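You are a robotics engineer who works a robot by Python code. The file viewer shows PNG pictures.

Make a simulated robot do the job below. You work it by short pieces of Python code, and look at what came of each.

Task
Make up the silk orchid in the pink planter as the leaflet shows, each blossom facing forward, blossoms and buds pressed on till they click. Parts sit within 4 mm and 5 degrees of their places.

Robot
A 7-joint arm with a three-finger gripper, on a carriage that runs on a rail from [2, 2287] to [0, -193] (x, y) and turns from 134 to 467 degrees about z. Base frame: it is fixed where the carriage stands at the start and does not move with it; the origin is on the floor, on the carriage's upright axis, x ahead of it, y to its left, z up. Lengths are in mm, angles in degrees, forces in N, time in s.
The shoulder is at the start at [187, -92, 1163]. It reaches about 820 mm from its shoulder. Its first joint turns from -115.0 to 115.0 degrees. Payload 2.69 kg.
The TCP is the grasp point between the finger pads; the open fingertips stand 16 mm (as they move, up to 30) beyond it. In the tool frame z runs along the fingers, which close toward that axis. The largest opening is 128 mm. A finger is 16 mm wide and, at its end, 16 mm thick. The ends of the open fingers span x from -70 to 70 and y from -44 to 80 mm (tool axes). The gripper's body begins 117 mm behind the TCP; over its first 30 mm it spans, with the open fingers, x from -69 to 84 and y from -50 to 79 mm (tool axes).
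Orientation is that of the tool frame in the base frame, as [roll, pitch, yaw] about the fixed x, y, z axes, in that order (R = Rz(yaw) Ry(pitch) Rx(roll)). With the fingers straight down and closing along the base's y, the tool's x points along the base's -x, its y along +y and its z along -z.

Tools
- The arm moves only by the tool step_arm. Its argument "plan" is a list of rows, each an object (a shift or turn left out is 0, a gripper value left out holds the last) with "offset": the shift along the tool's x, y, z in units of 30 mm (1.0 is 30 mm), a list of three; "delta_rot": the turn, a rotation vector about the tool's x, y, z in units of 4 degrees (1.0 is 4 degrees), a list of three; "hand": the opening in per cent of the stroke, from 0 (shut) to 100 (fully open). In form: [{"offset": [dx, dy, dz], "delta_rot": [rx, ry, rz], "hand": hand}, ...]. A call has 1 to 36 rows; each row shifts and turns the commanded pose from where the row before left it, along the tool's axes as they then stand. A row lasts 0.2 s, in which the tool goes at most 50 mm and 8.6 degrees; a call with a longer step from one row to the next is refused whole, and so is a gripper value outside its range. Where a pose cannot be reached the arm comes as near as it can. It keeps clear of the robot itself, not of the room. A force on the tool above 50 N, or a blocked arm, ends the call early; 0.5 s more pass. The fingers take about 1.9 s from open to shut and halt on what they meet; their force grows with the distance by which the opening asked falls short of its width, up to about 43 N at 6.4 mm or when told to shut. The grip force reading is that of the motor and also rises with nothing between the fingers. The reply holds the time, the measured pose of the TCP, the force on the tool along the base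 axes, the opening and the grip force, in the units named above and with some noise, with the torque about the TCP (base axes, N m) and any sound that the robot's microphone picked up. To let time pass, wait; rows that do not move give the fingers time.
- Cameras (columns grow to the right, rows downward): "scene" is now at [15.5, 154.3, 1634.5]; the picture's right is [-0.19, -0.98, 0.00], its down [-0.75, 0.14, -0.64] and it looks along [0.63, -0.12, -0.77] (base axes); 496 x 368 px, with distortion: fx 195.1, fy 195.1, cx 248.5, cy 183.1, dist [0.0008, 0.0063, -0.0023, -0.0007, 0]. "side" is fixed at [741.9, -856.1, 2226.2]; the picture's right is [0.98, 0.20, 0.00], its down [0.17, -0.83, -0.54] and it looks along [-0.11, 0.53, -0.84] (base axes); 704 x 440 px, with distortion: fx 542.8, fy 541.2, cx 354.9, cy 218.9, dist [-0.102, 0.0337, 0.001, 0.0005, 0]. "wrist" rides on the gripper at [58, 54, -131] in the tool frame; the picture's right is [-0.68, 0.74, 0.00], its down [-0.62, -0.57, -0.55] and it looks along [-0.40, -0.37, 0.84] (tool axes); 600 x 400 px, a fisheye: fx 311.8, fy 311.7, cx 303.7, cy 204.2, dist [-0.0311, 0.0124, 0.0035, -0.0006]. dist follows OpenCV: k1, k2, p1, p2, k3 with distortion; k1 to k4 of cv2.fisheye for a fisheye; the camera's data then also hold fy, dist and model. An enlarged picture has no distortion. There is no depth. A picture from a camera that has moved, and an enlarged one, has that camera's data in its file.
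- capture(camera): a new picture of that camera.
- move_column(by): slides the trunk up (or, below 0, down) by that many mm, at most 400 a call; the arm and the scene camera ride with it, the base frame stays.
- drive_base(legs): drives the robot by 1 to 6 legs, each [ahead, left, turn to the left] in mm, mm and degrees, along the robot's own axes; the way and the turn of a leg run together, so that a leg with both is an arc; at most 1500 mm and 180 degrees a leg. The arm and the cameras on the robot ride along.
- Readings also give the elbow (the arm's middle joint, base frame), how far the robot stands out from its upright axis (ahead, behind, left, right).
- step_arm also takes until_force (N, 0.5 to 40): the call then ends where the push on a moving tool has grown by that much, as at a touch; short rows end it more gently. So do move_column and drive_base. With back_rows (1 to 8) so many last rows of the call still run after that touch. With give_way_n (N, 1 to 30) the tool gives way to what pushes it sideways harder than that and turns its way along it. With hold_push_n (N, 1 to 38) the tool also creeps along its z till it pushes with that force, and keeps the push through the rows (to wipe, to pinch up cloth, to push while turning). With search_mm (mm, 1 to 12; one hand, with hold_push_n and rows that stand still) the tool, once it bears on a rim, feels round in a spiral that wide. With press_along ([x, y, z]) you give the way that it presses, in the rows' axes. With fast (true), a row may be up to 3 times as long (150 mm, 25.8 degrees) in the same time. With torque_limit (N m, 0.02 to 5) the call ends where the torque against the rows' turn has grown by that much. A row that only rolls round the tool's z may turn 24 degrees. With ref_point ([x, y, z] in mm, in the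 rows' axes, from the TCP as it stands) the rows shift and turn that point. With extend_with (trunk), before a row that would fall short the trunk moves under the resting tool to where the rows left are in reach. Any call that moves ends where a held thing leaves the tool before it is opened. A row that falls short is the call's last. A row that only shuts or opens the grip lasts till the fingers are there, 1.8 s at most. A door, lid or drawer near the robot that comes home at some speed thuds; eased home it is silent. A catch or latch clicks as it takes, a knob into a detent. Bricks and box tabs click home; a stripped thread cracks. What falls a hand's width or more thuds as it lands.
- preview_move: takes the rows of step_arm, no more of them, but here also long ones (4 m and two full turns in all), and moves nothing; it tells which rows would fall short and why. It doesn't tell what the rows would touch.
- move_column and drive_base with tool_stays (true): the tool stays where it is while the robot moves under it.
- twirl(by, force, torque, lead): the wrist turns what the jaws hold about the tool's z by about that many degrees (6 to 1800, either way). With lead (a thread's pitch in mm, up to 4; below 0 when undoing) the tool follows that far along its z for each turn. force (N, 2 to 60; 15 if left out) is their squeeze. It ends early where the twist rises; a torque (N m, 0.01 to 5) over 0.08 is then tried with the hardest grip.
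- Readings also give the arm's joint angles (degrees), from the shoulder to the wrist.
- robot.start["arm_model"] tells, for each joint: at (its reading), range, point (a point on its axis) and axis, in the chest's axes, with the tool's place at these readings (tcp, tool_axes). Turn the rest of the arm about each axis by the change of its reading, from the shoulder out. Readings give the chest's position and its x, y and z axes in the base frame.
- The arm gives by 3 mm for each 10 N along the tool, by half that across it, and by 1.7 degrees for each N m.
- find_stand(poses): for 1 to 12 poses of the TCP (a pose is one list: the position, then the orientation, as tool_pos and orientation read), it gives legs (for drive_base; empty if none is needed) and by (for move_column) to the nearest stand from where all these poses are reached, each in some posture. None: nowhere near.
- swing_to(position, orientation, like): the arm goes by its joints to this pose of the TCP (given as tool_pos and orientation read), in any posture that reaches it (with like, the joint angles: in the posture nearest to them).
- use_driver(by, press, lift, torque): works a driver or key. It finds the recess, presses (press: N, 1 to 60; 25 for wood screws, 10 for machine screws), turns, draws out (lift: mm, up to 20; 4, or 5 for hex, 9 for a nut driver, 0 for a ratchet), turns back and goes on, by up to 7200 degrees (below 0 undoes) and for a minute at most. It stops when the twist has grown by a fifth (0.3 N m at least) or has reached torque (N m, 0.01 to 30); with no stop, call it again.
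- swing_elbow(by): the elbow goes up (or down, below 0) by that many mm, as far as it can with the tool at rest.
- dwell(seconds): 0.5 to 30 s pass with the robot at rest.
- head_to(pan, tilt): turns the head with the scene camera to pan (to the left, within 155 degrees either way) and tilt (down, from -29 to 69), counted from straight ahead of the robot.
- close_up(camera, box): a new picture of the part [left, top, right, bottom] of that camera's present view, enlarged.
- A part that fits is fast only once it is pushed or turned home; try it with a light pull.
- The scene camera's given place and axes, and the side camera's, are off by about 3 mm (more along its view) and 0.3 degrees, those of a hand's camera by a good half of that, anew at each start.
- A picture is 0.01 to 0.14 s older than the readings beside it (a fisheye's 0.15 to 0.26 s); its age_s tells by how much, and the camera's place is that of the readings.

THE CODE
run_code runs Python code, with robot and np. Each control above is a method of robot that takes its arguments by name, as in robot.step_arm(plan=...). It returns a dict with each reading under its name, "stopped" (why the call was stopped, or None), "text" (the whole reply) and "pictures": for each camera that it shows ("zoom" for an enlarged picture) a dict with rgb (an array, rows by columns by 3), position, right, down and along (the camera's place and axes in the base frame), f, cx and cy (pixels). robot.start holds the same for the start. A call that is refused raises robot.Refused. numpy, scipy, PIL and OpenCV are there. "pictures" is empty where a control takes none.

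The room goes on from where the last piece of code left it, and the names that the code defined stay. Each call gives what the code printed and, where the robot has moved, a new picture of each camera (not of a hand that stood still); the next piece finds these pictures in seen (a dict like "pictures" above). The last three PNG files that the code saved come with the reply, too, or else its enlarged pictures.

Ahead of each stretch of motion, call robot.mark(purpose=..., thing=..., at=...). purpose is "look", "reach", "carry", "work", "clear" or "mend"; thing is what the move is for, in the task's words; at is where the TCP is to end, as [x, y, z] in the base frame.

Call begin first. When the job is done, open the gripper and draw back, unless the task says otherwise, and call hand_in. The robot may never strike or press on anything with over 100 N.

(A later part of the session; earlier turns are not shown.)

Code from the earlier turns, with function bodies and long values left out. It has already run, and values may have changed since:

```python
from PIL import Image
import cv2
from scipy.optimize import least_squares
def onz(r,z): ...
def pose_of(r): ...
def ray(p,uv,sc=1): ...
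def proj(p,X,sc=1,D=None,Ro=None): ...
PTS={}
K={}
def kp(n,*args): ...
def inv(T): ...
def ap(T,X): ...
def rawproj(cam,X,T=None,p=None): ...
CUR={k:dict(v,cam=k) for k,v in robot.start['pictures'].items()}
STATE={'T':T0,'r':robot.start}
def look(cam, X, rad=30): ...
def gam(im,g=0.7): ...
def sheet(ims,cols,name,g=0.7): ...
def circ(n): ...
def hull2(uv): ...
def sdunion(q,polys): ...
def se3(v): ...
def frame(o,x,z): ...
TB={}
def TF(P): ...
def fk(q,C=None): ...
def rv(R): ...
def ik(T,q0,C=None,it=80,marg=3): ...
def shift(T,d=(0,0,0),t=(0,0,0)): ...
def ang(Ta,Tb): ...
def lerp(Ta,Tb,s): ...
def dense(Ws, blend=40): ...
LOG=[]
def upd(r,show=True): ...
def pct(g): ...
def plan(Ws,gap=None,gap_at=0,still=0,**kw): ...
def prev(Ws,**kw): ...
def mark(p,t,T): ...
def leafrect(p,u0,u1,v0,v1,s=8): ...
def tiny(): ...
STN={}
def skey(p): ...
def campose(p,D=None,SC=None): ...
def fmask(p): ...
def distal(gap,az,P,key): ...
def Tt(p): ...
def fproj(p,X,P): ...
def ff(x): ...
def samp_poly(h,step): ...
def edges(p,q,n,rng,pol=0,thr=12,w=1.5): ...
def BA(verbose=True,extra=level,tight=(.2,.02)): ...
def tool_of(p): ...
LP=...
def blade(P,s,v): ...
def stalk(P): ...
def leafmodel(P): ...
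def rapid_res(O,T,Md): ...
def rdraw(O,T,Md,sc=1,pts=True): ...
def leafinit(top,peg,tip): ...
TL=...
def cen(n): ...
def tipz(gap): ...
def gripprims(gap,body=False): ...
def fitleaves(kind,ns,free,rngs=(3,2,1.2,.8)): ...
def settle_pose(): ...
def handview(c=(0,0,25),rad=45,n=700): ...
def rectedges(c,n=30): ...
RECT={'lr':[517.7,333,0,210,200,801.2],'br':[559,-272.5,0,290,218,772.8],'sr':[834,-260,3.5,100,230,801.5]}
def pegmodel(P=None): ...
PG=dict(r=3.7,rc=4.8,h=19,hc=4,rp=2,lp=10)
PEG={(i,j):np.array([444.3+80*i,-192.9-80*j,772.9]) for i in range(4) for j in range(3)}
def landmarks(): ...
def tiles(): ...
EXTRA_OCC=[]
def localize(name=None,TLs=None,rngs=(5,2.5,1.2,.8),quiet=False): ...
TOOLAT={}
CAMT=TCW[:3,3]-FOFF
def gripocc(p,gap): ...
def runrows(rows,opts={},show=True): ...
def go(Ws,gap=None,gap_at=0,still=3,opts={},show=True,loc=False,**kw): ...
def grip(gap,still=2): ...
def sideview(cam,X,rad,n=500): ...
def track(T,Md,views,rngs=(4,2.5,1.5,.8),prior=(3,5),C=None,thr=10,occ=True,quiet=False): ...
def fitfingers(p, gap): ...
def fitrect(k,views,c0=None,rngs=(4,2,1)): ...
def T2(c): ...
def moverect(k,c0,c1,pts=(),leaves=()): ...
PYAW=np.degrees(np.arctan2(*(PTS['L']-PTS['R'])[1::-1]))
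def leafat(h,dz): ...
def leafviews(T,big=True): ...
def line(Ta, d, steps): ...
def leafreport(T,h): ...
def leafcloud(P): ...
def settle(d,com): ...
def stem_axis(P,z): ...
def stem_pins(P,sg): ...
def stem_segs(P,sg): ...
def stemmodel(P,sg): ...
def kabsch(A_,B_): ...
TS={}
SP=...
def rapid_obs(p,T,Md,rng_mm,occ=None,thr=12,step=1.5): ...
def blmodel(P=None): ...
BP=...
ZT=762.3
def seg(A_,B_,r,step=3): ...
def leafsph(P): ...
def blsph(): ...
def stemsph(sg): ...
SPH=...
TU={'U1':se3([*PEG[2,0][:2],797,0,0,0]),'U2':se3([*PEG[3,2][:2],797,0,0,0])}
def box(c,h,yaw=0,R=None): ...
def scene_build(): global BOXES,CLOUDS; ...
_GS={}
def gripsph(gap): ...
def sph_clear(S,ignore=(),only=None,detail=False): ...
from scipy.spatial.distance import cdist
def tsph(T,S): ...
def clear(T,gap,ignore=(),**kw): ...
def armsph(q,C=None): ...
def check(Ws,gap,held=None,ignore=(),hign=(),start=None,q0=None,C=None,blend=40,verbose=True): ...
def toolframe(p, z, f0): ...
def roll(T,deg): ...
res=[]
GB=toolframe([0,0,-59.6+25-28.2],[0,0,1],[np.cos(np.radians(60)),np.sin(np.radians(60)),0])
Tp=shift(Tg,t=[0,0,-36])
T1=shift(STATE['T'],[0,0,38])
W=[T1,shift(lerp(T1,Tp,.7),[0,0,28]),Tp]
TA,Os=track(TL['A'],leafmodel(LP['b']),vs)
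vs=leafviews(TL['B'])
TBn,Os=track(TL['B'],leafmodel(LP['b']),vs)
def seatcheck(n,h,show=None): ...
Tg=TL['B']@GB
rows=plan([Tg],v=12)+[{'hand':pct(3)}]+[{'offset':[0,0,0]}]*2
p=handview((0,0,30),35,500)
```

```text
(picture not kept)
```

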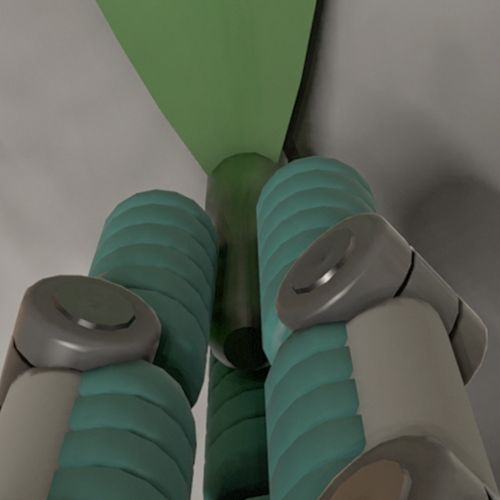

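```python
vs=leafviews(STATE['T']@inv(GB))[:2];TBn,Os=track(STATE['T']@inv(GB),leafmodel(LP['b']),vs,prior=(.5,3));INH=inv(STATE['T'])@TBn;print(INH@GB)
res=[]
for az in (-40,-30,-22,-15,-8,0):
  for el in (10,13,16,19):
    Z=np.array([np.cos(np.radians(az))*np.cos(np.radians(el)),np.sin(np.radians(az))*np.cos(np.radians(el)),-np.sin(np.radians(el))]);Y=np.array([0,0,1.]);Y-=Z*(Y@Z);Lr=frame([0,0,0],np.cross(Y,Z),Z)
    for cx in (620,640,660,680):
      for cy in (165,180,195,210):
        Lp=Lr.copy();Lp[:2,3]=np.array([cx,cy])-(Lr[:3,:3]@[50,0,-10])[:2];Lp[2,3]=ZT+1-(tsph(Lr,SPH['b'])[:,2]-SPH['b'][:,3]).min()
        h=sph_clear(tsph(Lp,SPH['b']),('B','table'))
        if h[0]<14: continue
        cl=clear(Lp@inv(INH),22,('B',))
        if cl[0]>7: res.append((el-min(cl[0],14)*.7,az,el,cx,cy,round(cl[0]),cl[1],round(h[0]),h[1],Lp))
res.sort(key=lambda r:r[0])
for r_ in res[:8]: print(r_[:-1])
Lp=res[0][-1];Tl=Lp@inv(INH)
T1=shift(STATE['T'],[0,0,35]);W=[T1,shift(Tl,[0,0,45]),Tl]
check(W,10,held=tsph(INH,SPH['b']),ignore=('B',));prev(W);tiny()
```

```text
track: moved [ 0.19 -0.43 -0.13 -0.14  0.52  0.37] sd [0.22 0.11 0.54 0.43 0.43 0.19] med 0.52 n 108
[[ 1.   -0.01  0.01 -0.03]
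 [ 0.01  1.    0.01 -0.7 ]
 [-0.01 -0.01  1.   -0.13]
 [ 0.    0.    0.    1.  ]]
(np.float64(6.421372900117399), 0, 13, 680, 210, 9, 'planter', 54, 'planter')
(np.float64(7.084230765507076), 0, 16, 640, 210, 13, 'b', 45, 'lr')
(np.float64(7.114996427186487), 0, 16, 660, 210, 13, 'planter', 50, 'planter')
(np.float64(7.523320359777257), -8, 16, 680, 210, 12, 'b', 52, 'tentfloor')
(np.float64(7.966441120980475), -22, 16, 680, 180, 11, 'lr', 29, 'planter')
(np.float64(8.021824043806731), -8, 16, 680, 195, 11, 'planter', 44, 'planter')
(np.float64(8.173865552840288), -15, 16, 680, 195, 11, 'b', 44, 'planter')
(np.float64(9.094157755823357), -8, 16, 660, 195, 10, 'planter', 40, 'planter')
  leg 0 {'hand': (28.1, 'table', 0.0), 'held': (-1.2, 'table', 0.0)}
  leg 1 {'hand': (24.8, 'planter', 1.96), 'held': (27.9, 'table', 1.38)}
  leg 2 {'hand': (11.8, 'b', 3.0), 'held': (1.0, 'table', 3.0)}
  ik err 11.8 q [ -83.   82.   98.   92.  149.  104. -153.]
14 rows: every row is in reach
at 39 s; pictures: scene, wrist, side, z.png
```

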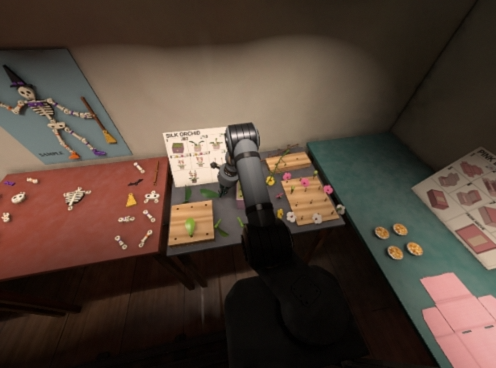

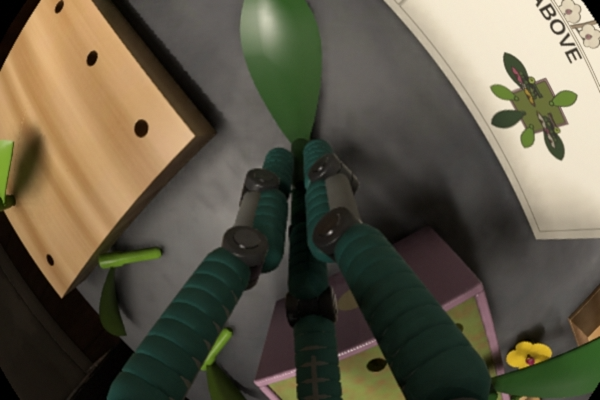

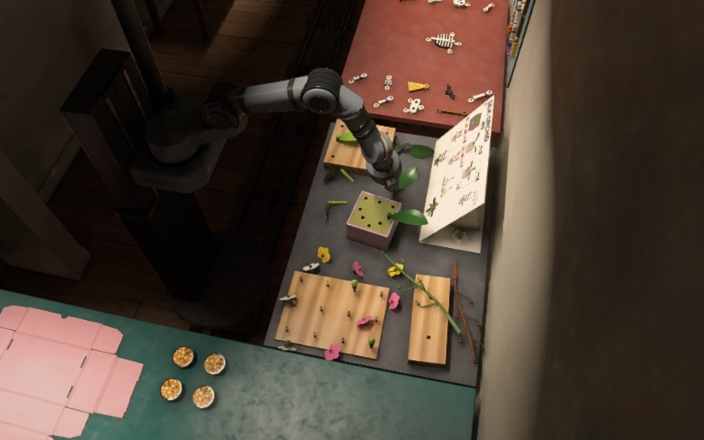

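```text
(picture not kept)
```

```python
mark('carry','big leaf',Tl)
T1=shift(STATE['T'],[0,0,50]);W=[T1,shift(Tl,[0,0,70]),shift(Tl,[0,0,16])]
go(W,v=[20,30,20],w=6,loc=True)
vs=leafviews(STATE['T']@INH);TBn,Os=track(STATE['T']@INH,leafmodel(LP['b']),vs,prior=(1,3));INH=inv(STATE['T'])@TBn
print(clear(STATE['T'],10,('B',),detail=True),sph_clear(tsph(TBn,SPH['b']),('B',)))
sheet([cv2.resize(rdraw(O,TBn,leafmodel(LP['b'])),(450,450)) for O in Os],4,'a.png')
```

```text
t 44.6 pos [629.2, 159.8, 824.9] ori [105.2, 29.7, 97.1] F [-0.8, -0.4, -0.4] M [0.0, 0.02, 0.0] gap 9.6 gf 39.2 q [42.4, -98.5, 95.0, 83.8, 83.7, -90.8, 85.4] stop None {'mean force': [-0.24, 0.17, -0.22], "joints allow a turn about the tool's z of": [130.0, -290.0]}
   seen-pose [629.06 160.07 826.29] sd [0.37 0.48 0.92] shift [ 0.18 -0.57  1.18] rot [ 0.   -0.04 -0.01] n 27 / 27 {'lr': 23, 'lr3': 4}
   pose [629.06 160.07 826.29] err [ 0.24 -0.31 -0.44] [0.14 0.01 0.1 ] vs cmd [1.95 0.21 5.44]
   track: moved [ 0.49 -0.26 -0.89  0.59 -0.71  0.51] sd [0.09 0.08 0.15 0.2  0.13 0.11] med 0.6 n 342
{'planter': 13.8} (np.float64(16.86918279135591), 'table', np.int64(20))
at 45 s; pictures: scene, wrist, side, z.png, a.png
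```

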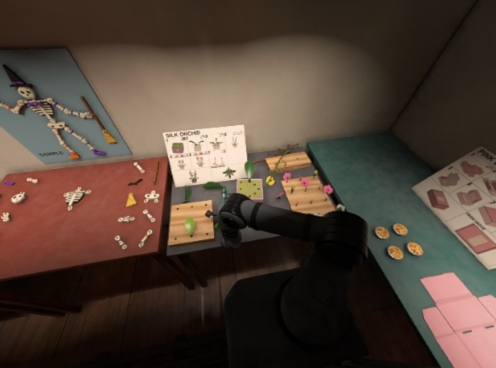

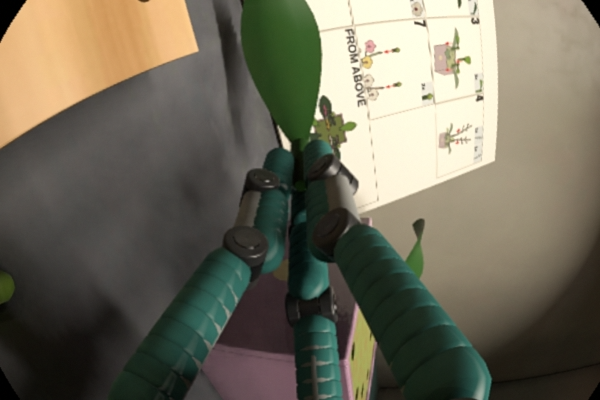

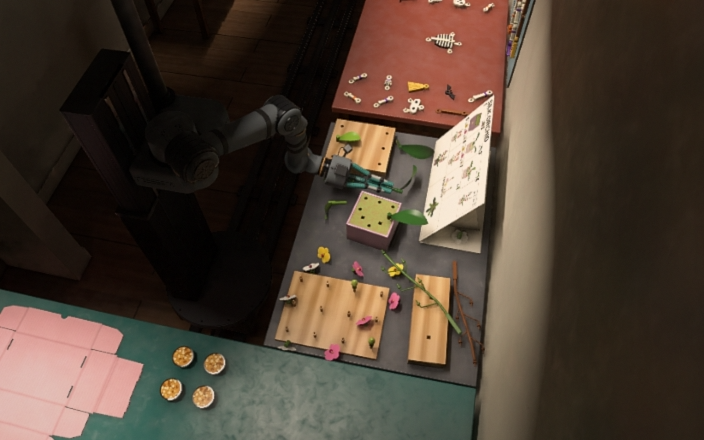

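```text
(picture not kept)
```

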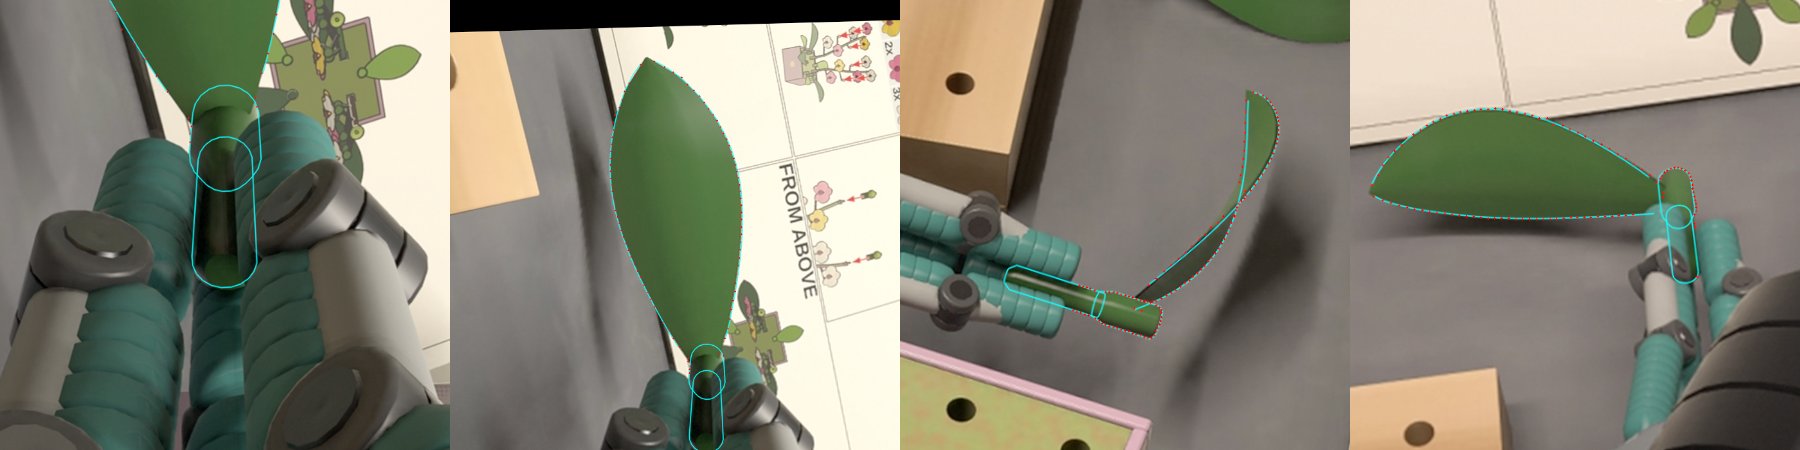

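```python
def lpt(u,v):
    o=K['leaflet_bl'];ex=K['leaflet_br']-o;ex/=np.linalg.norm(ex);ey=K['leaflet_tl']-o;ey-=ex*(ey@ex);ey/=np.linalg.norm(ey);return o+u*ex+v*ey
i1=leafrect(look('wrist',lpt(110,50),62),70,150,5,95,8);i2=leafrect(look('wrist',lpt(160,130),62),120,200,90,180,8);i3=leafrect(look('wrist',lpt(360,215),62),320,400,172,262,8)
sheet([i1,i2,i3],3,'b.png',1)
Td=shift(STATE['T'],[0,0,-16.5]);go([Td],v=8,still=1)
mark('clear','big leaf',shift(Td,t=[0,0,-40]))
runrows([{'hand':pct(22)},{'offset':[0,0,0]}],show=False)
go([shift(Td,t=[0,0,-40])],v=14)
vs=[sideview('side',[665,210,785],90,600),sideview('scene',[665,210,785],90,600),sideview('wrist',[665,210,785],90,600)]
sheet([v['rgb'] for v in vs],3,'a.png')
```

```text
Traceback (most recent call last):
  File "code54", line 4, in <module>
    i1=leafrect(look('wrist',lpt(110,50),62),70,150,5,95,8);i2=leafrect(look('wrist',lpt(160,130),62),120,200,90,180,8);i3=leafrect(look('wrist',lpt(360,215),62),320,400,172,262,8)
  File "code21", line 30, in leafrect
    U,V=np.meshgrid(np.arange(u0,u1,1/s),np.arange(v1,v0,-1/s));uv=proj(p,o+U[...,None]*ex+V[...,None]*ey).astype(np.float32)
                                                                   ~~~~^^^^^^^^^^^^^^^^^^^^^^^^^^^^^^^^^^^
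  File "code9", line 55, in proj
    R,o=Ro or campose(p,D)
              ~~~~~~~^^^^^
  File "code24", line 10, in campose
    D=D or DEL;R=p.get('_R')
                 ^^^^^
AttributeError: 'NoneType' object has no attribute 'get'
at 45 s; pictures: none, as the robot has not moved
```

```python
ims=[]
for u,v in((170,130),(265,130),(360,217)):
    p=look('wrist',lpt(u,v),62)
    if p: ims.append(leafrect(p,u-40,u+40,v-45,v+45,8))
sheet(ims,3,'b.png',1)
Td=shift(STATE['T'],[0,0,-16.5]);go([Td],v=8,still=1)
mark('clear','big leaf',shift(Td,t=[0,0,-40]))
runrows([{'hand':pct(22)},{'offset':[0,0,0]}],show=False)
go([shift(Td,t=[0,0,-40])],v=14)
vs=[v for v in [sideview('side',[665,210,785],90,600),sideview('scene',[665,210,785],90,600),sideview('wrist',[665,210,785],90,600)] if v]
sheet([v['rgb'] for v in vs],3,'a.png')
```

```text
t 45.8 pos [628.7, 160.0, 809.8] ori [105.2, 29.7, 97.1] F [-0.4, 0.0, 0.0] M [0.0, -0.01, 0.02] gap 9.6 gf 38.2 q [40.9, -97.0, 98.3, 80.4, 83.7, -90.8, 85.3] stop None {"joints allow a turn about the tool's z of": [140.0, -290.0]}
   pose [629.51 159.27 810.64] err [ 0.45 -0.8   0.86] [0.02 0.   0.01] vs cmd [ 2.39 -0.55  6.3 ]
t 48.3 pos [589.1, 161.1, 818.9] ori [105.2, 29.7, 97.1] F [-0.3, 0.1, 0.0] M [-0.01, 0.0, 0.0] gap 22.3 gf 0.0 q [43.4, -105.7, 96.1, 86.4, 90.1, -93.2, 89.6] stop None {'mean force': [-0.25, -0.2, 0.04], "joints allow a turn about the tool's z of": [110.0, -300.0]}
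   pose [588.83 161.73 817.33] err [-1.28  1.39 -1.55] [ 0.07 -0.11 -0.12] vs cmd [1.13 0.94 4.87]
at 48 s; pictures: scene, wrist, side, b.png, z.png, a.png
```

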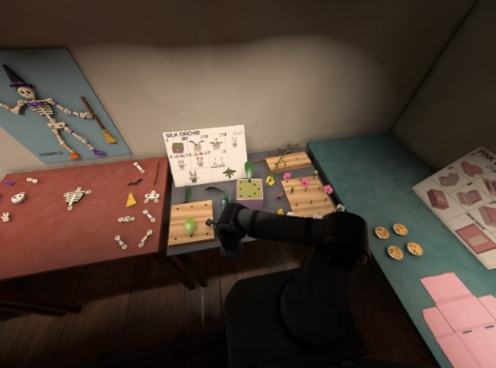

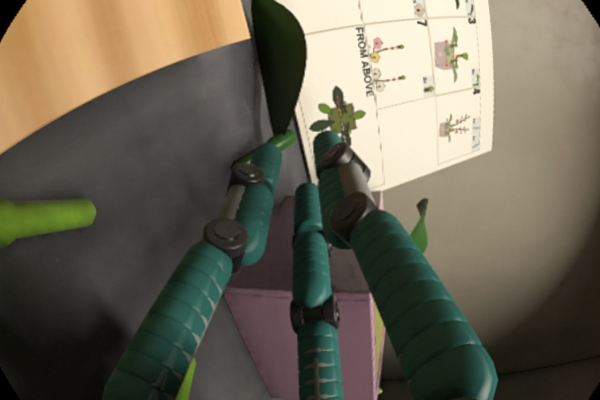

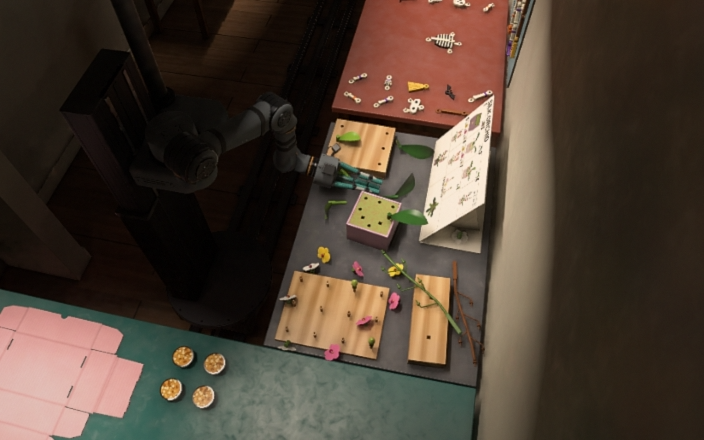

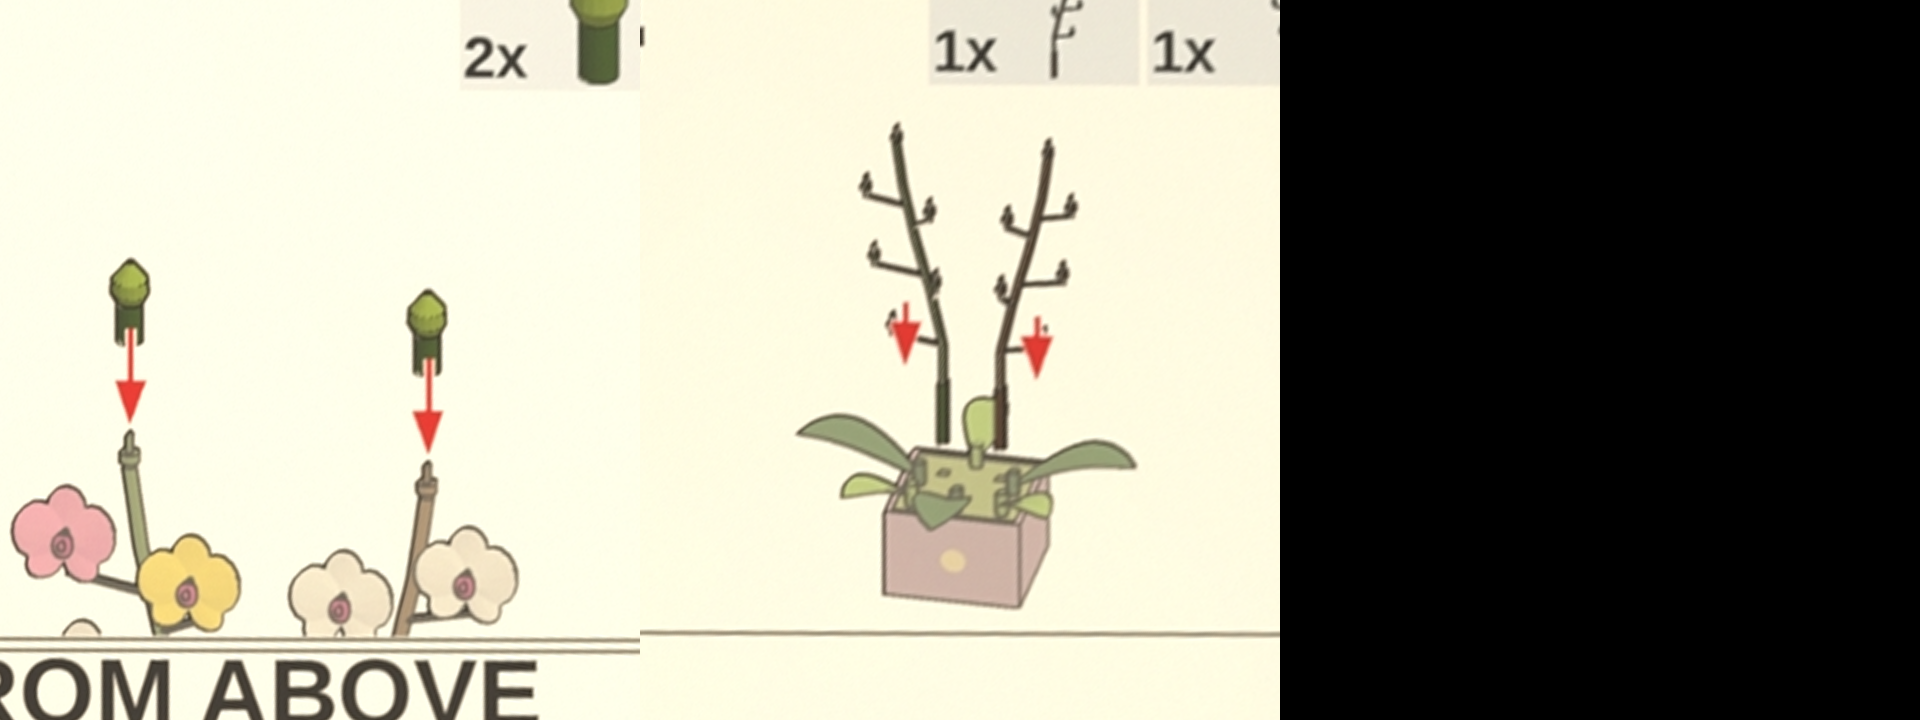

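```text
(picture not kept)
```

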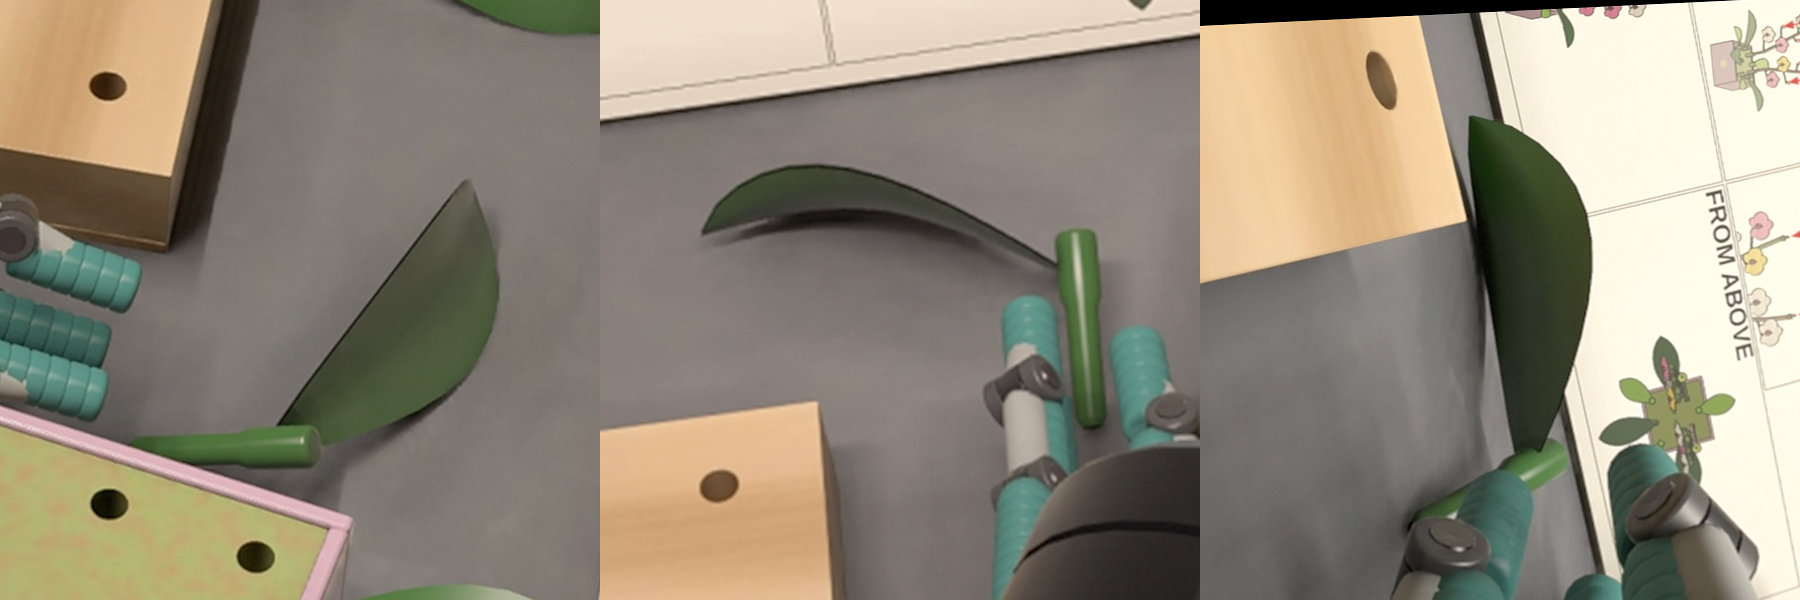

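```python
def setpose(Tn):
    # make the wrist pictures of this stop agree with the tool pose Tn
    p0=CUR['wrist'];T0_=tool_of(p0);Rt=T0_[:3,:3];Rc=Rt.T@Tn[:3,:3];x=np.r_[Rt.T@(Tn[:3,3]-T0_[:3,3])-(CAMT-Rc@CAMT),np.degrees(rv(Rc))]
    STN[skey(p0)]=x;TOOLAT[skey(p0)]=Tn;STATE['T']=Tn;return x
def runrows(rows,opts={},show=True):
    tiny();P=STATE['T'].copy();stopped=False
    while rows:
        n=len(rows) if len(rows)<=36 else min(36,(len(rows)+1)//2)
        r=upd(robot.step_arm(plan=rows[:n],**opts),show)
        for w in rows[:n]: P=P@se3(np.r_[np.array(w.get('offset',[0,0,0]))*30,np.array(w.get('delta_rot',[0,0,0]))*4])
        rows=rows[n:]
        if r['stopped']: print('STOPPED',r['stopped']);stopped=True;break
    settle_pose();Tm=lerp(STATE['T'],pose_of(r),.35)
    d=np.linalg.norm(P[:3,3]-Tm[:3,3])
    if stopped or d>3.5 or any(k in opts for k in('hold_push_n','give_way_n')):
        setpose(Tm)
        if not stopped and d>3.5: print('   off the aim by',Tm[:3,3]-P[:3,3])
    else: setpose(lerp(Tm,P,.7))
    return r
def go(Ws,gap=None,gap_at=0,still=3,opts={},show=True,loc=False,**kw):
    r=runrows(plan(Ws,gap,gap_at,still,**kw),opts,show)
    if loc: localize()
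    if show: print('   pose',STATE['T'][:3,3],'err',STATE['T'][:3,3]-Ws[-1][:3,3],np.degrees(rv(STATE['T'][:3,:3]@Ws[-1][:3,:3].T)))
    return r
def localize(name=None,TLs=None,rngs=(4,2,1.1,.8),quiet=False):
    TLs=TLs or tiles();p0=CUR['wrist'];key=skey(p0);x0=np.array(STN.get(key,np.zeros(6)));gap=STATE['r']['finger_gap'];L=landmarks();Tprior=STATE['T'].copy()
    X=np.concatenate([l[1] for l in L]);N=np.concatenate([l[2] for l in L]);pol=np.concatenate([[l[3]]*len(l[1]) for l in L]);sg=np.concatenate([[l[4]]*len(l[1]) for l in L]);nm=np.concatenate([[l[0]]*len(l[1]) for l in L])
    T0_=tool_of(p0);x=x0.copy();occ3=[ap(Tprior,g) for g in gripprims(gap)];occs=[]
    for p in TLs:
        Ro=campose(p);oc=[]
        for g in occ3+EXTRA_OCC:
            g=g[(g-Ro[1])@Ro[0][:,2]>8]
            if len(g)>5: oc.append(hull2(proj(p,g,Ro=Ro)))
        occs.append(oc)
    for rg in rngs:
        STN[key]=x;uvr=rawproj('wrist',X);ob_=[]
        for p,oc in zip(TLs,occs):
            b=p['box'];Ro=campose(p);dv=X-Ro[1];dn=np.linalg.norm(dv,axis=1);i=np.where((uvr[:,0]>b[0])&(uvr[:,0]<=b[2])&(uvr[:,1]>b[1])&(uvr[:,1]<=b[3])&(dv@Ro[0][:,2]>30)&(-dv[:,2]>.13*dn))[0]
            if len(i)==0: continue
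            q=proj(p,X[i],Ro=Ro);t=proj(p,X[i]+np.cross(N[i],[0,0,1])*.5,Ro=Ro)-q;n=np.stack([t[:,1],-t[:,0]],1);n/=np.linalg.norm(n,axis=1,keepdims=True);n*=np.sign(((proj(p,X[i]+N[i]*.5,Ro=Ro)-q)*n).sum(1))[:,None]
            mm=dn[i]/p['f']*((dv[i]@Ro[0][:,2])/dn[i])**1.5;fr=sdunion(q,oc)>p['f']*.02
            for pl in (1,-1):
                j=np.where(fr&(pol[i]==pl))[0]
                if len(j)==0: continue
                r,ok=edges(p,q[j],n[j],max(2.5,rg/np.median(mm[j])),pl,16);j=j[ok]
                if len(j): ob_.append((p,i[j],r[ok],n[j],mm[j]))
        if not ob_: break
        Jp=np.eye(6);Jp[:3,3:]=np.radians(np.cross(np.eye(3),-CAMT)).T
        def f(x):
            return np.concatenate([((proj(p,X[i],Ro=campose(p,SC={key:x}))-q)*n).sum(1)*mm/np.hypot(sg[i],mm*.5) for p,i,q,n,mm in ob_]+[Jp@(x-x0)/np.array([1,1,1,.2,.2,.2])*2])
        s=least_squares(f,x,loss='soft_l1' if rg>3 else 'cauchy',f_scale=max(2,rg),x_scale='jac');x=s.x
    STN[key]=x
    Rt=T0_[:3,:3];Rc=cv2.Rodrigues(np.radians(x[3:]))[0];Tn=np.eye(4);Tn[:3,:3]=Rt@Rc;Tn[:3,3]=T0_[:3,3]+Rt@x[:3]+Rt@(CAMT-Rc@CAMT)
    STATE['T']=Tn;TOOLAT[key]=Tn
    if ob_:
        cov=np.linalg.inv(s.jac.T@s.jac)*4;J=np.c_[np.eye(3),np.radians(np.cross(np.eye(3),np.array([0,0,30])-CAMT)).T];sd=np.sqrt(np.diag(J@cov@J.T));ii=np.concatenate([o[1] for o in ob_]);good=np.abs(s.fun[:-6])<2
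        if not quiet: print('   seen: shift',Tn[:3,3]-Tprior[:3,3],np.degrees(rv(Tn[:3,:3]@Tprior[:3,:3].T)),'sd',sd,'n',good.sum(),'/',len(good),' '.join(f'{k}:{v}' for k,v in zip(*np.unique(nm[ii[good]],return_counts=True))))
        if name:
            im=cv2.resize(gam(p0['rgb']),None,fx=2,fy=2,interpolation=cv2.INTER_CUBIC);uv=rawproj('wrist',X[ii])*2+.5
            for u,g in zip(uv,good): cv2.circle(im,tuple(np.round(u).astype(int)),1,(0,255,255) if g else (255,0,0),-1)
            Image.fromarray(im).save(name)
    else: print('   no landmarks')
    return Tn
def upd(r,show=True):
    STATE['r']=r;STATE['T']=pose_of(r);LOG.append({k:v for k,v in r.items() if k!='pictures'})
    if show:
        std={'stopped','text','time_s','tool_pos','orientation','force','ft_torque','finger_gap','gripper_force','joint angles','elbow','trunk travel left (down, up)','robot x, y, heading','stands out','chest position','chest axes','head pan, tilt','pictures','mean force',"joints allow a turn about the tool's z of"}
        print('t',r['time_s'],'pos',r['tool_pos'],'F',r.get('mean force',r['force']),'M',r['ft_torque'],'gap',r['finger_gap'],'gf',r['gripper_force'],'q',[round(v) for v in r['joint angles']],{k:v for k,v in r.items() if k not in std and not k.startswith('stopped')} or '')
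    return r
kp('B_top',(vs[0],(318,446),1),(vs[1],(476,235),1));kp('B_tip',(vs[0],(468,180),1),(vs[1],(102,234),1));K['B_peg']=onz(ray(vs[1],(492,422)),766)
TL['B']=leafinit('B_top','B_peg','B_tip');TL['B'],Os=track(TL['B'],leafmodel(LP['b']),vs,rngs=(5,3,2,1,.8));print(TL['B'])
def bladegrasp(P,x,obl=0,depth=6,side=1,single_top=True):
    # grip across the blade at x; obl: how far the hand comes from the tip's side; depth: fingertips past the midrib
    Pm=P['mid'];s=(x-Pm['xb'])/(Pm['L']-Pm['xb']);c=blade(Pm,np.array([s]),np.array([.4]))[0];c[1]=0;t=(blade(Pm,np.array([s+.01]),np.array([.4]))-blade(Pm,np.array([s-.01]),np.array([.4])))[0];t[1]=0;t/=np.linalg.norm(t)
    n=np.cross(t,[0,1,0]);f=np.cos(np.radians(obl))*np.array([0,side,0])+np.sin(np.radians(obl))*t;y=n if single_top else -n
    return toolframe(c-y*3+f*(28-depth),-f,y)
scene_build()
for x in (45,55):
  for obl in (-15,0,15,30):
    G=bladegrasp(LP['b'],x,obl);Tg=TL['B']@G;Tf=leafat('R',-35)@G
    print(x,obl,'pick',clear(Tg,26,detail=True),round(ik(Tg,STATE['r']['joint angles'])[1]),'place',clear(Tf,22,('B',),detail=True),round(ik(Tf,STATE['r']['joint angles'])[1]),ap(Tf,[0,0,-280]),ap(Tf,CAMT))
tiny()
```

```text
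B_top [678.24 155.46 787.49] [0.88, 0.88]
B_tip [708.   269.89 777.6 ] [0.79, 0.79]
   track: moved [ 0.33  0.32 -1.17 -1.48 -0.64 -3.21] sd [0.1  0.14 0.2  0.22 0.15 0.16] med 1.37 n 447
[[  0.14  -0.37   0.92 677.07]
 [  0.97   0.23  -0.05 155.9 ]
 [ -0.19   0.9    0.39 787.3 ]
 [  0.     0.     0.     1.  ]]
45 -15 pick {'table': 3.1, 'B': 2.2} 0 place {'planter': -7.0, 'peg10': 14.0, 'peg11': 3.2} 23 [ 547.   -246.8   851.42] [ 510.5  -108.35  939.77]
45 0 pick {'table': 7.5, 'B': 1.8} 0 place {'planter': 6.7} 0 [ 476.06 -244.82  885.76] [475.51 -92.84 957.93]
45 15 pick {'table': 3.2, 'B': 0.9} 6 place {} 0 [ 408.67 -222.57  920.1 ] [445.68 -67.69 974.43]
45 30 pick {'table': -1.0, 'B': -2.1} 61 place {} 0 [ 349.43 -181.56  952.1 ] [423.03 -34.62 988.13]
55 -15 pick {'table': 3.6, 'B': 2.0} 0 place {'planter': -0.4, 'peg11': 10.2} 12 [ 540.03 -245.58  861.86] [ 496.28 -105.85  944.75]
55 0 pick {'table': 6.7, 'B': 1.4} 0 place {} 0 [ 466.44 -243.14  890.04] [459.89 -90.1  959.65]
55 15 pick {'table': 2.4, 'B': -0.1} 9 place {} 0 [ 396.4  -220.42  918.22] [428.78 -64.73 973.18]
55 30 pick {'table': -1.7, 'B': -3.7} 62 place {} 0 [ 334.69 -178.98  944.48] [405.08 -31.47 984.43]
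at 48 s; pictures: z.png
```

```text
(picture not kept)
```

```python
GB=bladegrasp(LP['b'],48,0);Tg=TL['B']@GB;Tp=shift(Tg,t=[0,0,-42])
W=[shift(STATE['T'],[0,0,40]),Tp];check(W+[Tg],28,blend=[40,5]);prev(W+[Tg])
Tf=leafat('FM',-35)@GB;print(clear(Tf,22,('B',),detail=True))
mark('reach','big leaf',Tg)
go(W,gap=28,gap_at=1,v=25,w=6.5,loc=True)
vs=leafviews(TL['B']);TL['B'],Os=track(TL['B'],leafmodel(LP['b']),vs)
sheet([cv2.resize(rdraw(O,TL['B'],leafmodel(LP['b'])),(450,450)) for O in Os],4,'a.png')
```

```text
leg 0 {'hand': (7.7, 'b', 0.0)}
  leg 1 {'hand': (12.1, 'B', 1.97)}
  leg 2 {'hand': (2.0, 'B', 3.0)}
  ik err 0.1 q [  3. -40.  76.  65. 148. -43.  23.]
13 rows: every row is in reach
{'planter': 9.6}
t 52.0 pos [673.2, 218.5, 841.1] F [-0.5, 0.0, 0.09] M [-0.03, 0.03, -0.02] gap 28.3 gf 0.0 q [3, -42, 69, 72, 150, -44, 24] 
   seen: shift [-0.71 -0.3  -0.21] [-0.29  0.02  0.12] sd [0.08 0.1  0.07] n 380 / 414 B:22 FL:24 FM:24 L:15 SL:21 SR:20 br:66 lr:64 lr1:10 lr2:25 sr:89
   pose [671.56 217.7  840.69] err [-0.61  0.06 -0.07] [-0.25  0.05  0.18]
   track: moved [-0.36  0.33  1.06 -1.14 -0.15  0.74] sd [0.14 0.2  0.17 0.1  0.14 0.25] med 0.83 n 329
at 52 s; pictures: scene, wrist, side, z.png, a.png
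```

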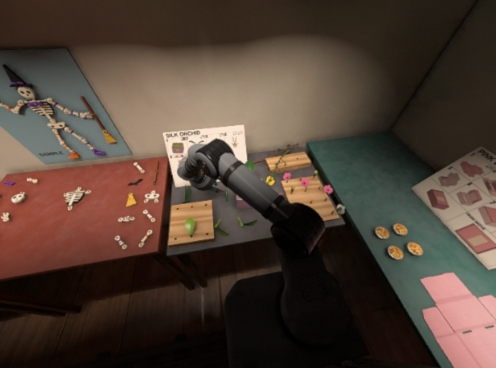

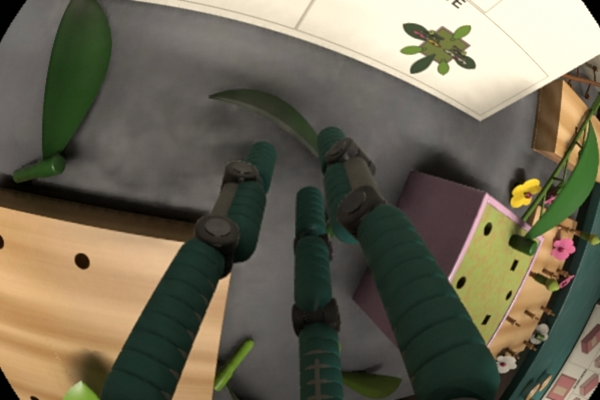

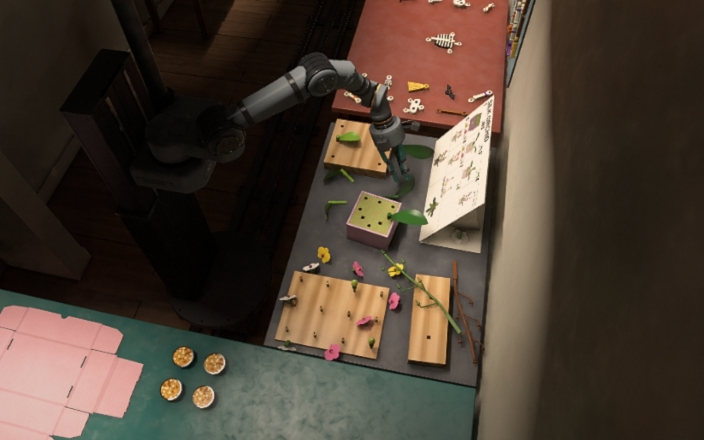

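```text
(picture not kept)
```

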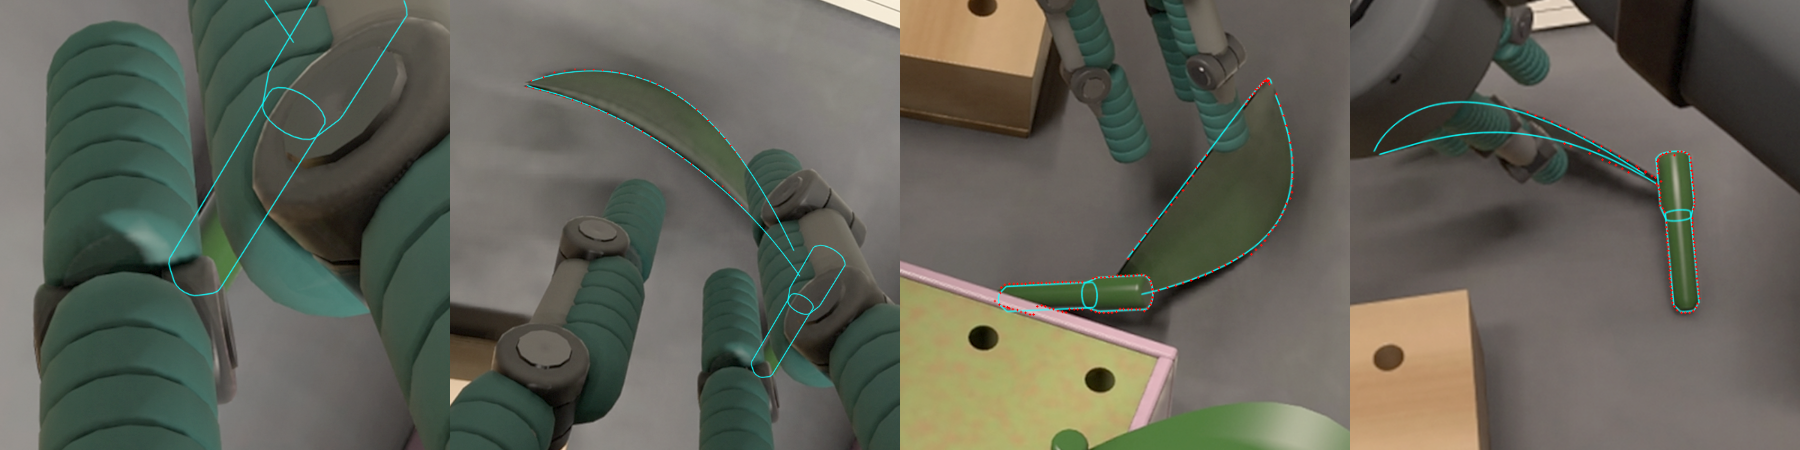

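```python
Tg=TL['B']@GB
runrows(plan([Tg],v=14)+[{'hand':pct(3)}]+[{'offset':[0,0,0]}]*2)
vs=leafviews(TL['B'])[1:];TBn,Os=track(TL['B'],leafmodel(LP['b']),vs,rngs=(5,3,1.5,.8));INH=inv(STATE['T'])@TBn
sheet([cv2.resize(rdraw(O,TBn,leafmodel(LP['b'])),(600,600)) for O in Os],3,'a.png')
```

```text
t 54.7 pos [688.7, 206.5, 804.0] F [0.08, 0.22, 0.16] M [0.01, 0.0, 0.01] gap 14.5 gf 41.2 q [4, -42, 76, 66, 147, -41, 24] 
   track: moved [-2.22 -0.02  0.11 -0.41 -2.2  -1.52] sd [0.15 0.18 0.17 0.19 0.15 0.29] med 1.05 n 301
at 55 s; pictures: scene, wrist, side, z.png, a.png
```

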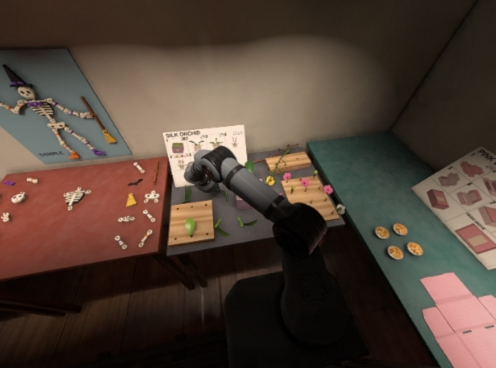

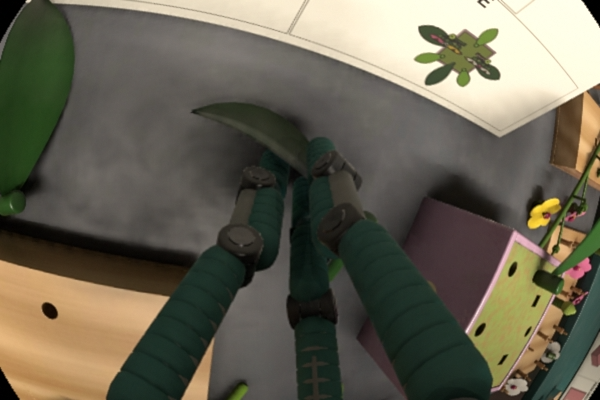

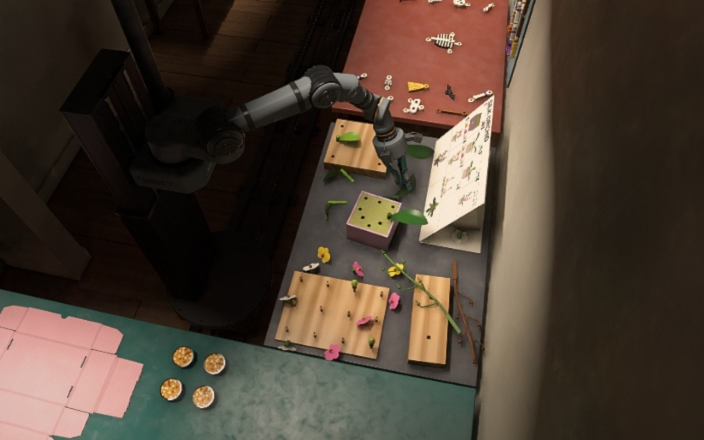

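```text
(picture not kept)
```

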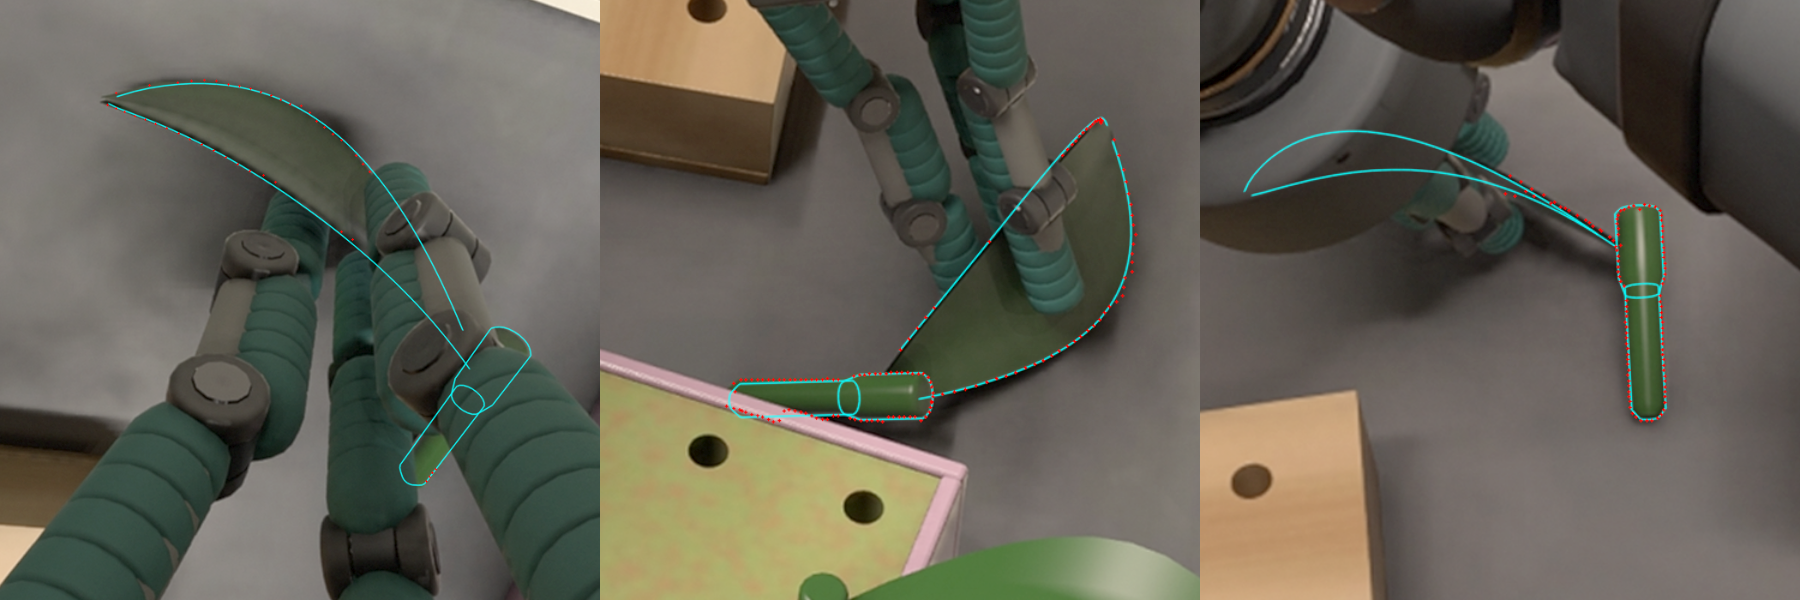

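```python
Th=leafat('FM',12)@inv(INH);T1=shift(STATE['T'],[0,0,70]);W=[T1,shift(lerp(T1,Th,.6),[0,10,45]),shift(Th,[0,0,14]),Th]
check(W,15,held=tsph(INH,SPH['b']),ignore=('B',));prev(W)
mark('carry','big leaf',leafat('FM',-35)@inv(INH))
go(W,v=[22,30,30,12],w=6,loc=True)
vs=leafviews(STATE['T']@INH);TBn,Os=track(STATE['T']@INH,leafmodel(LP['b']),vs,prior=(1.5,3));INH=inv(STATE['T'])@TBn
print(ap(TBn,[0,0,-59.6])-PTS['FM']);leafreport(TBn,'FM')
sheet([cv2.resize(rdraw(O,TBn,leafmodel(LP['b'])),(480,480)) for O in Os],4,'a.png')
```

```text
leg 0 {'hand': (10.7, 'table', 0.0), 'held': (-1.9, 'table', 0.0)}
  leg 1 {'held': (27.8, 'planter', 2.0)}
  leg 2 {'held': (22.8, 'planter', 2.91)}
  leg 3 {'held': (8.6, 'planter', 4.0)}
  ik err 0.2 q [  60. -118.   88.   81.   99. -102.  134.]
12 rows: every row is in reach
t 58.8 pos [614.9, 136.4, 933.1] F [-0.16, 0.17, -0.05] M [-0.03, -0.01, 0.01] gap 14.5 gf 40.3 q [59, -117, 88, 81, 99, -102, 134] 
   seen: shift [ 0.12 -0.51  1.65] [ 0.21  0.05 -0.25] sd [0.16 0.45 0.23] n 292 / 301 br:60 lr:43 lr3:24 sr:145 sr1:20
   pose [613.68 135.79 934.58] err [ 0.43 -0.47  1.92] [ 0.36  0.11 -0.33]
   track: moved [ 1.2   0.42  0.51  0.5   0.41 -0.24] sd [0.12 0.14 0.23 0.1  0.16 0.14] med 0.79 n 312
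[-0.81  0.82 14.07]
FM top-hole [-0.1   0.78 73.67] tip depth -14.073386660925735 rot err [ 0.04  0.68 -0.56]
at 59 s; pictures: scene, wrist, side, z.png, a.png
```

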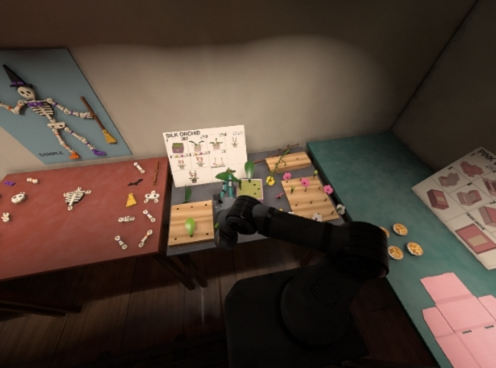

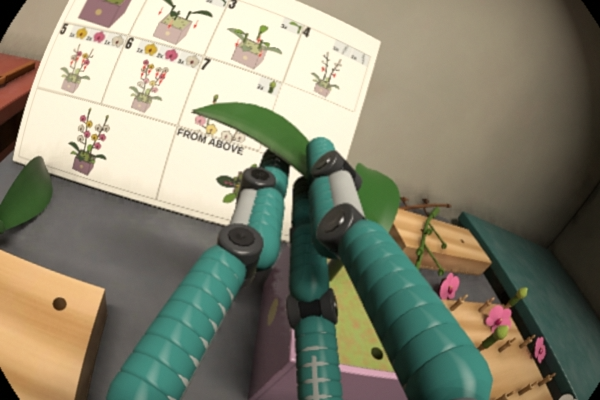

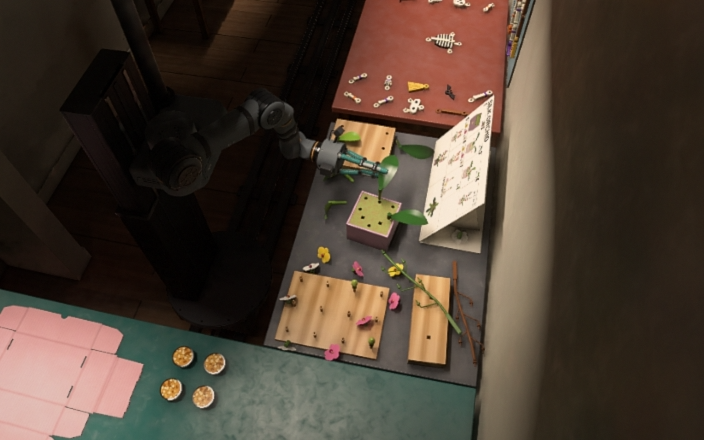

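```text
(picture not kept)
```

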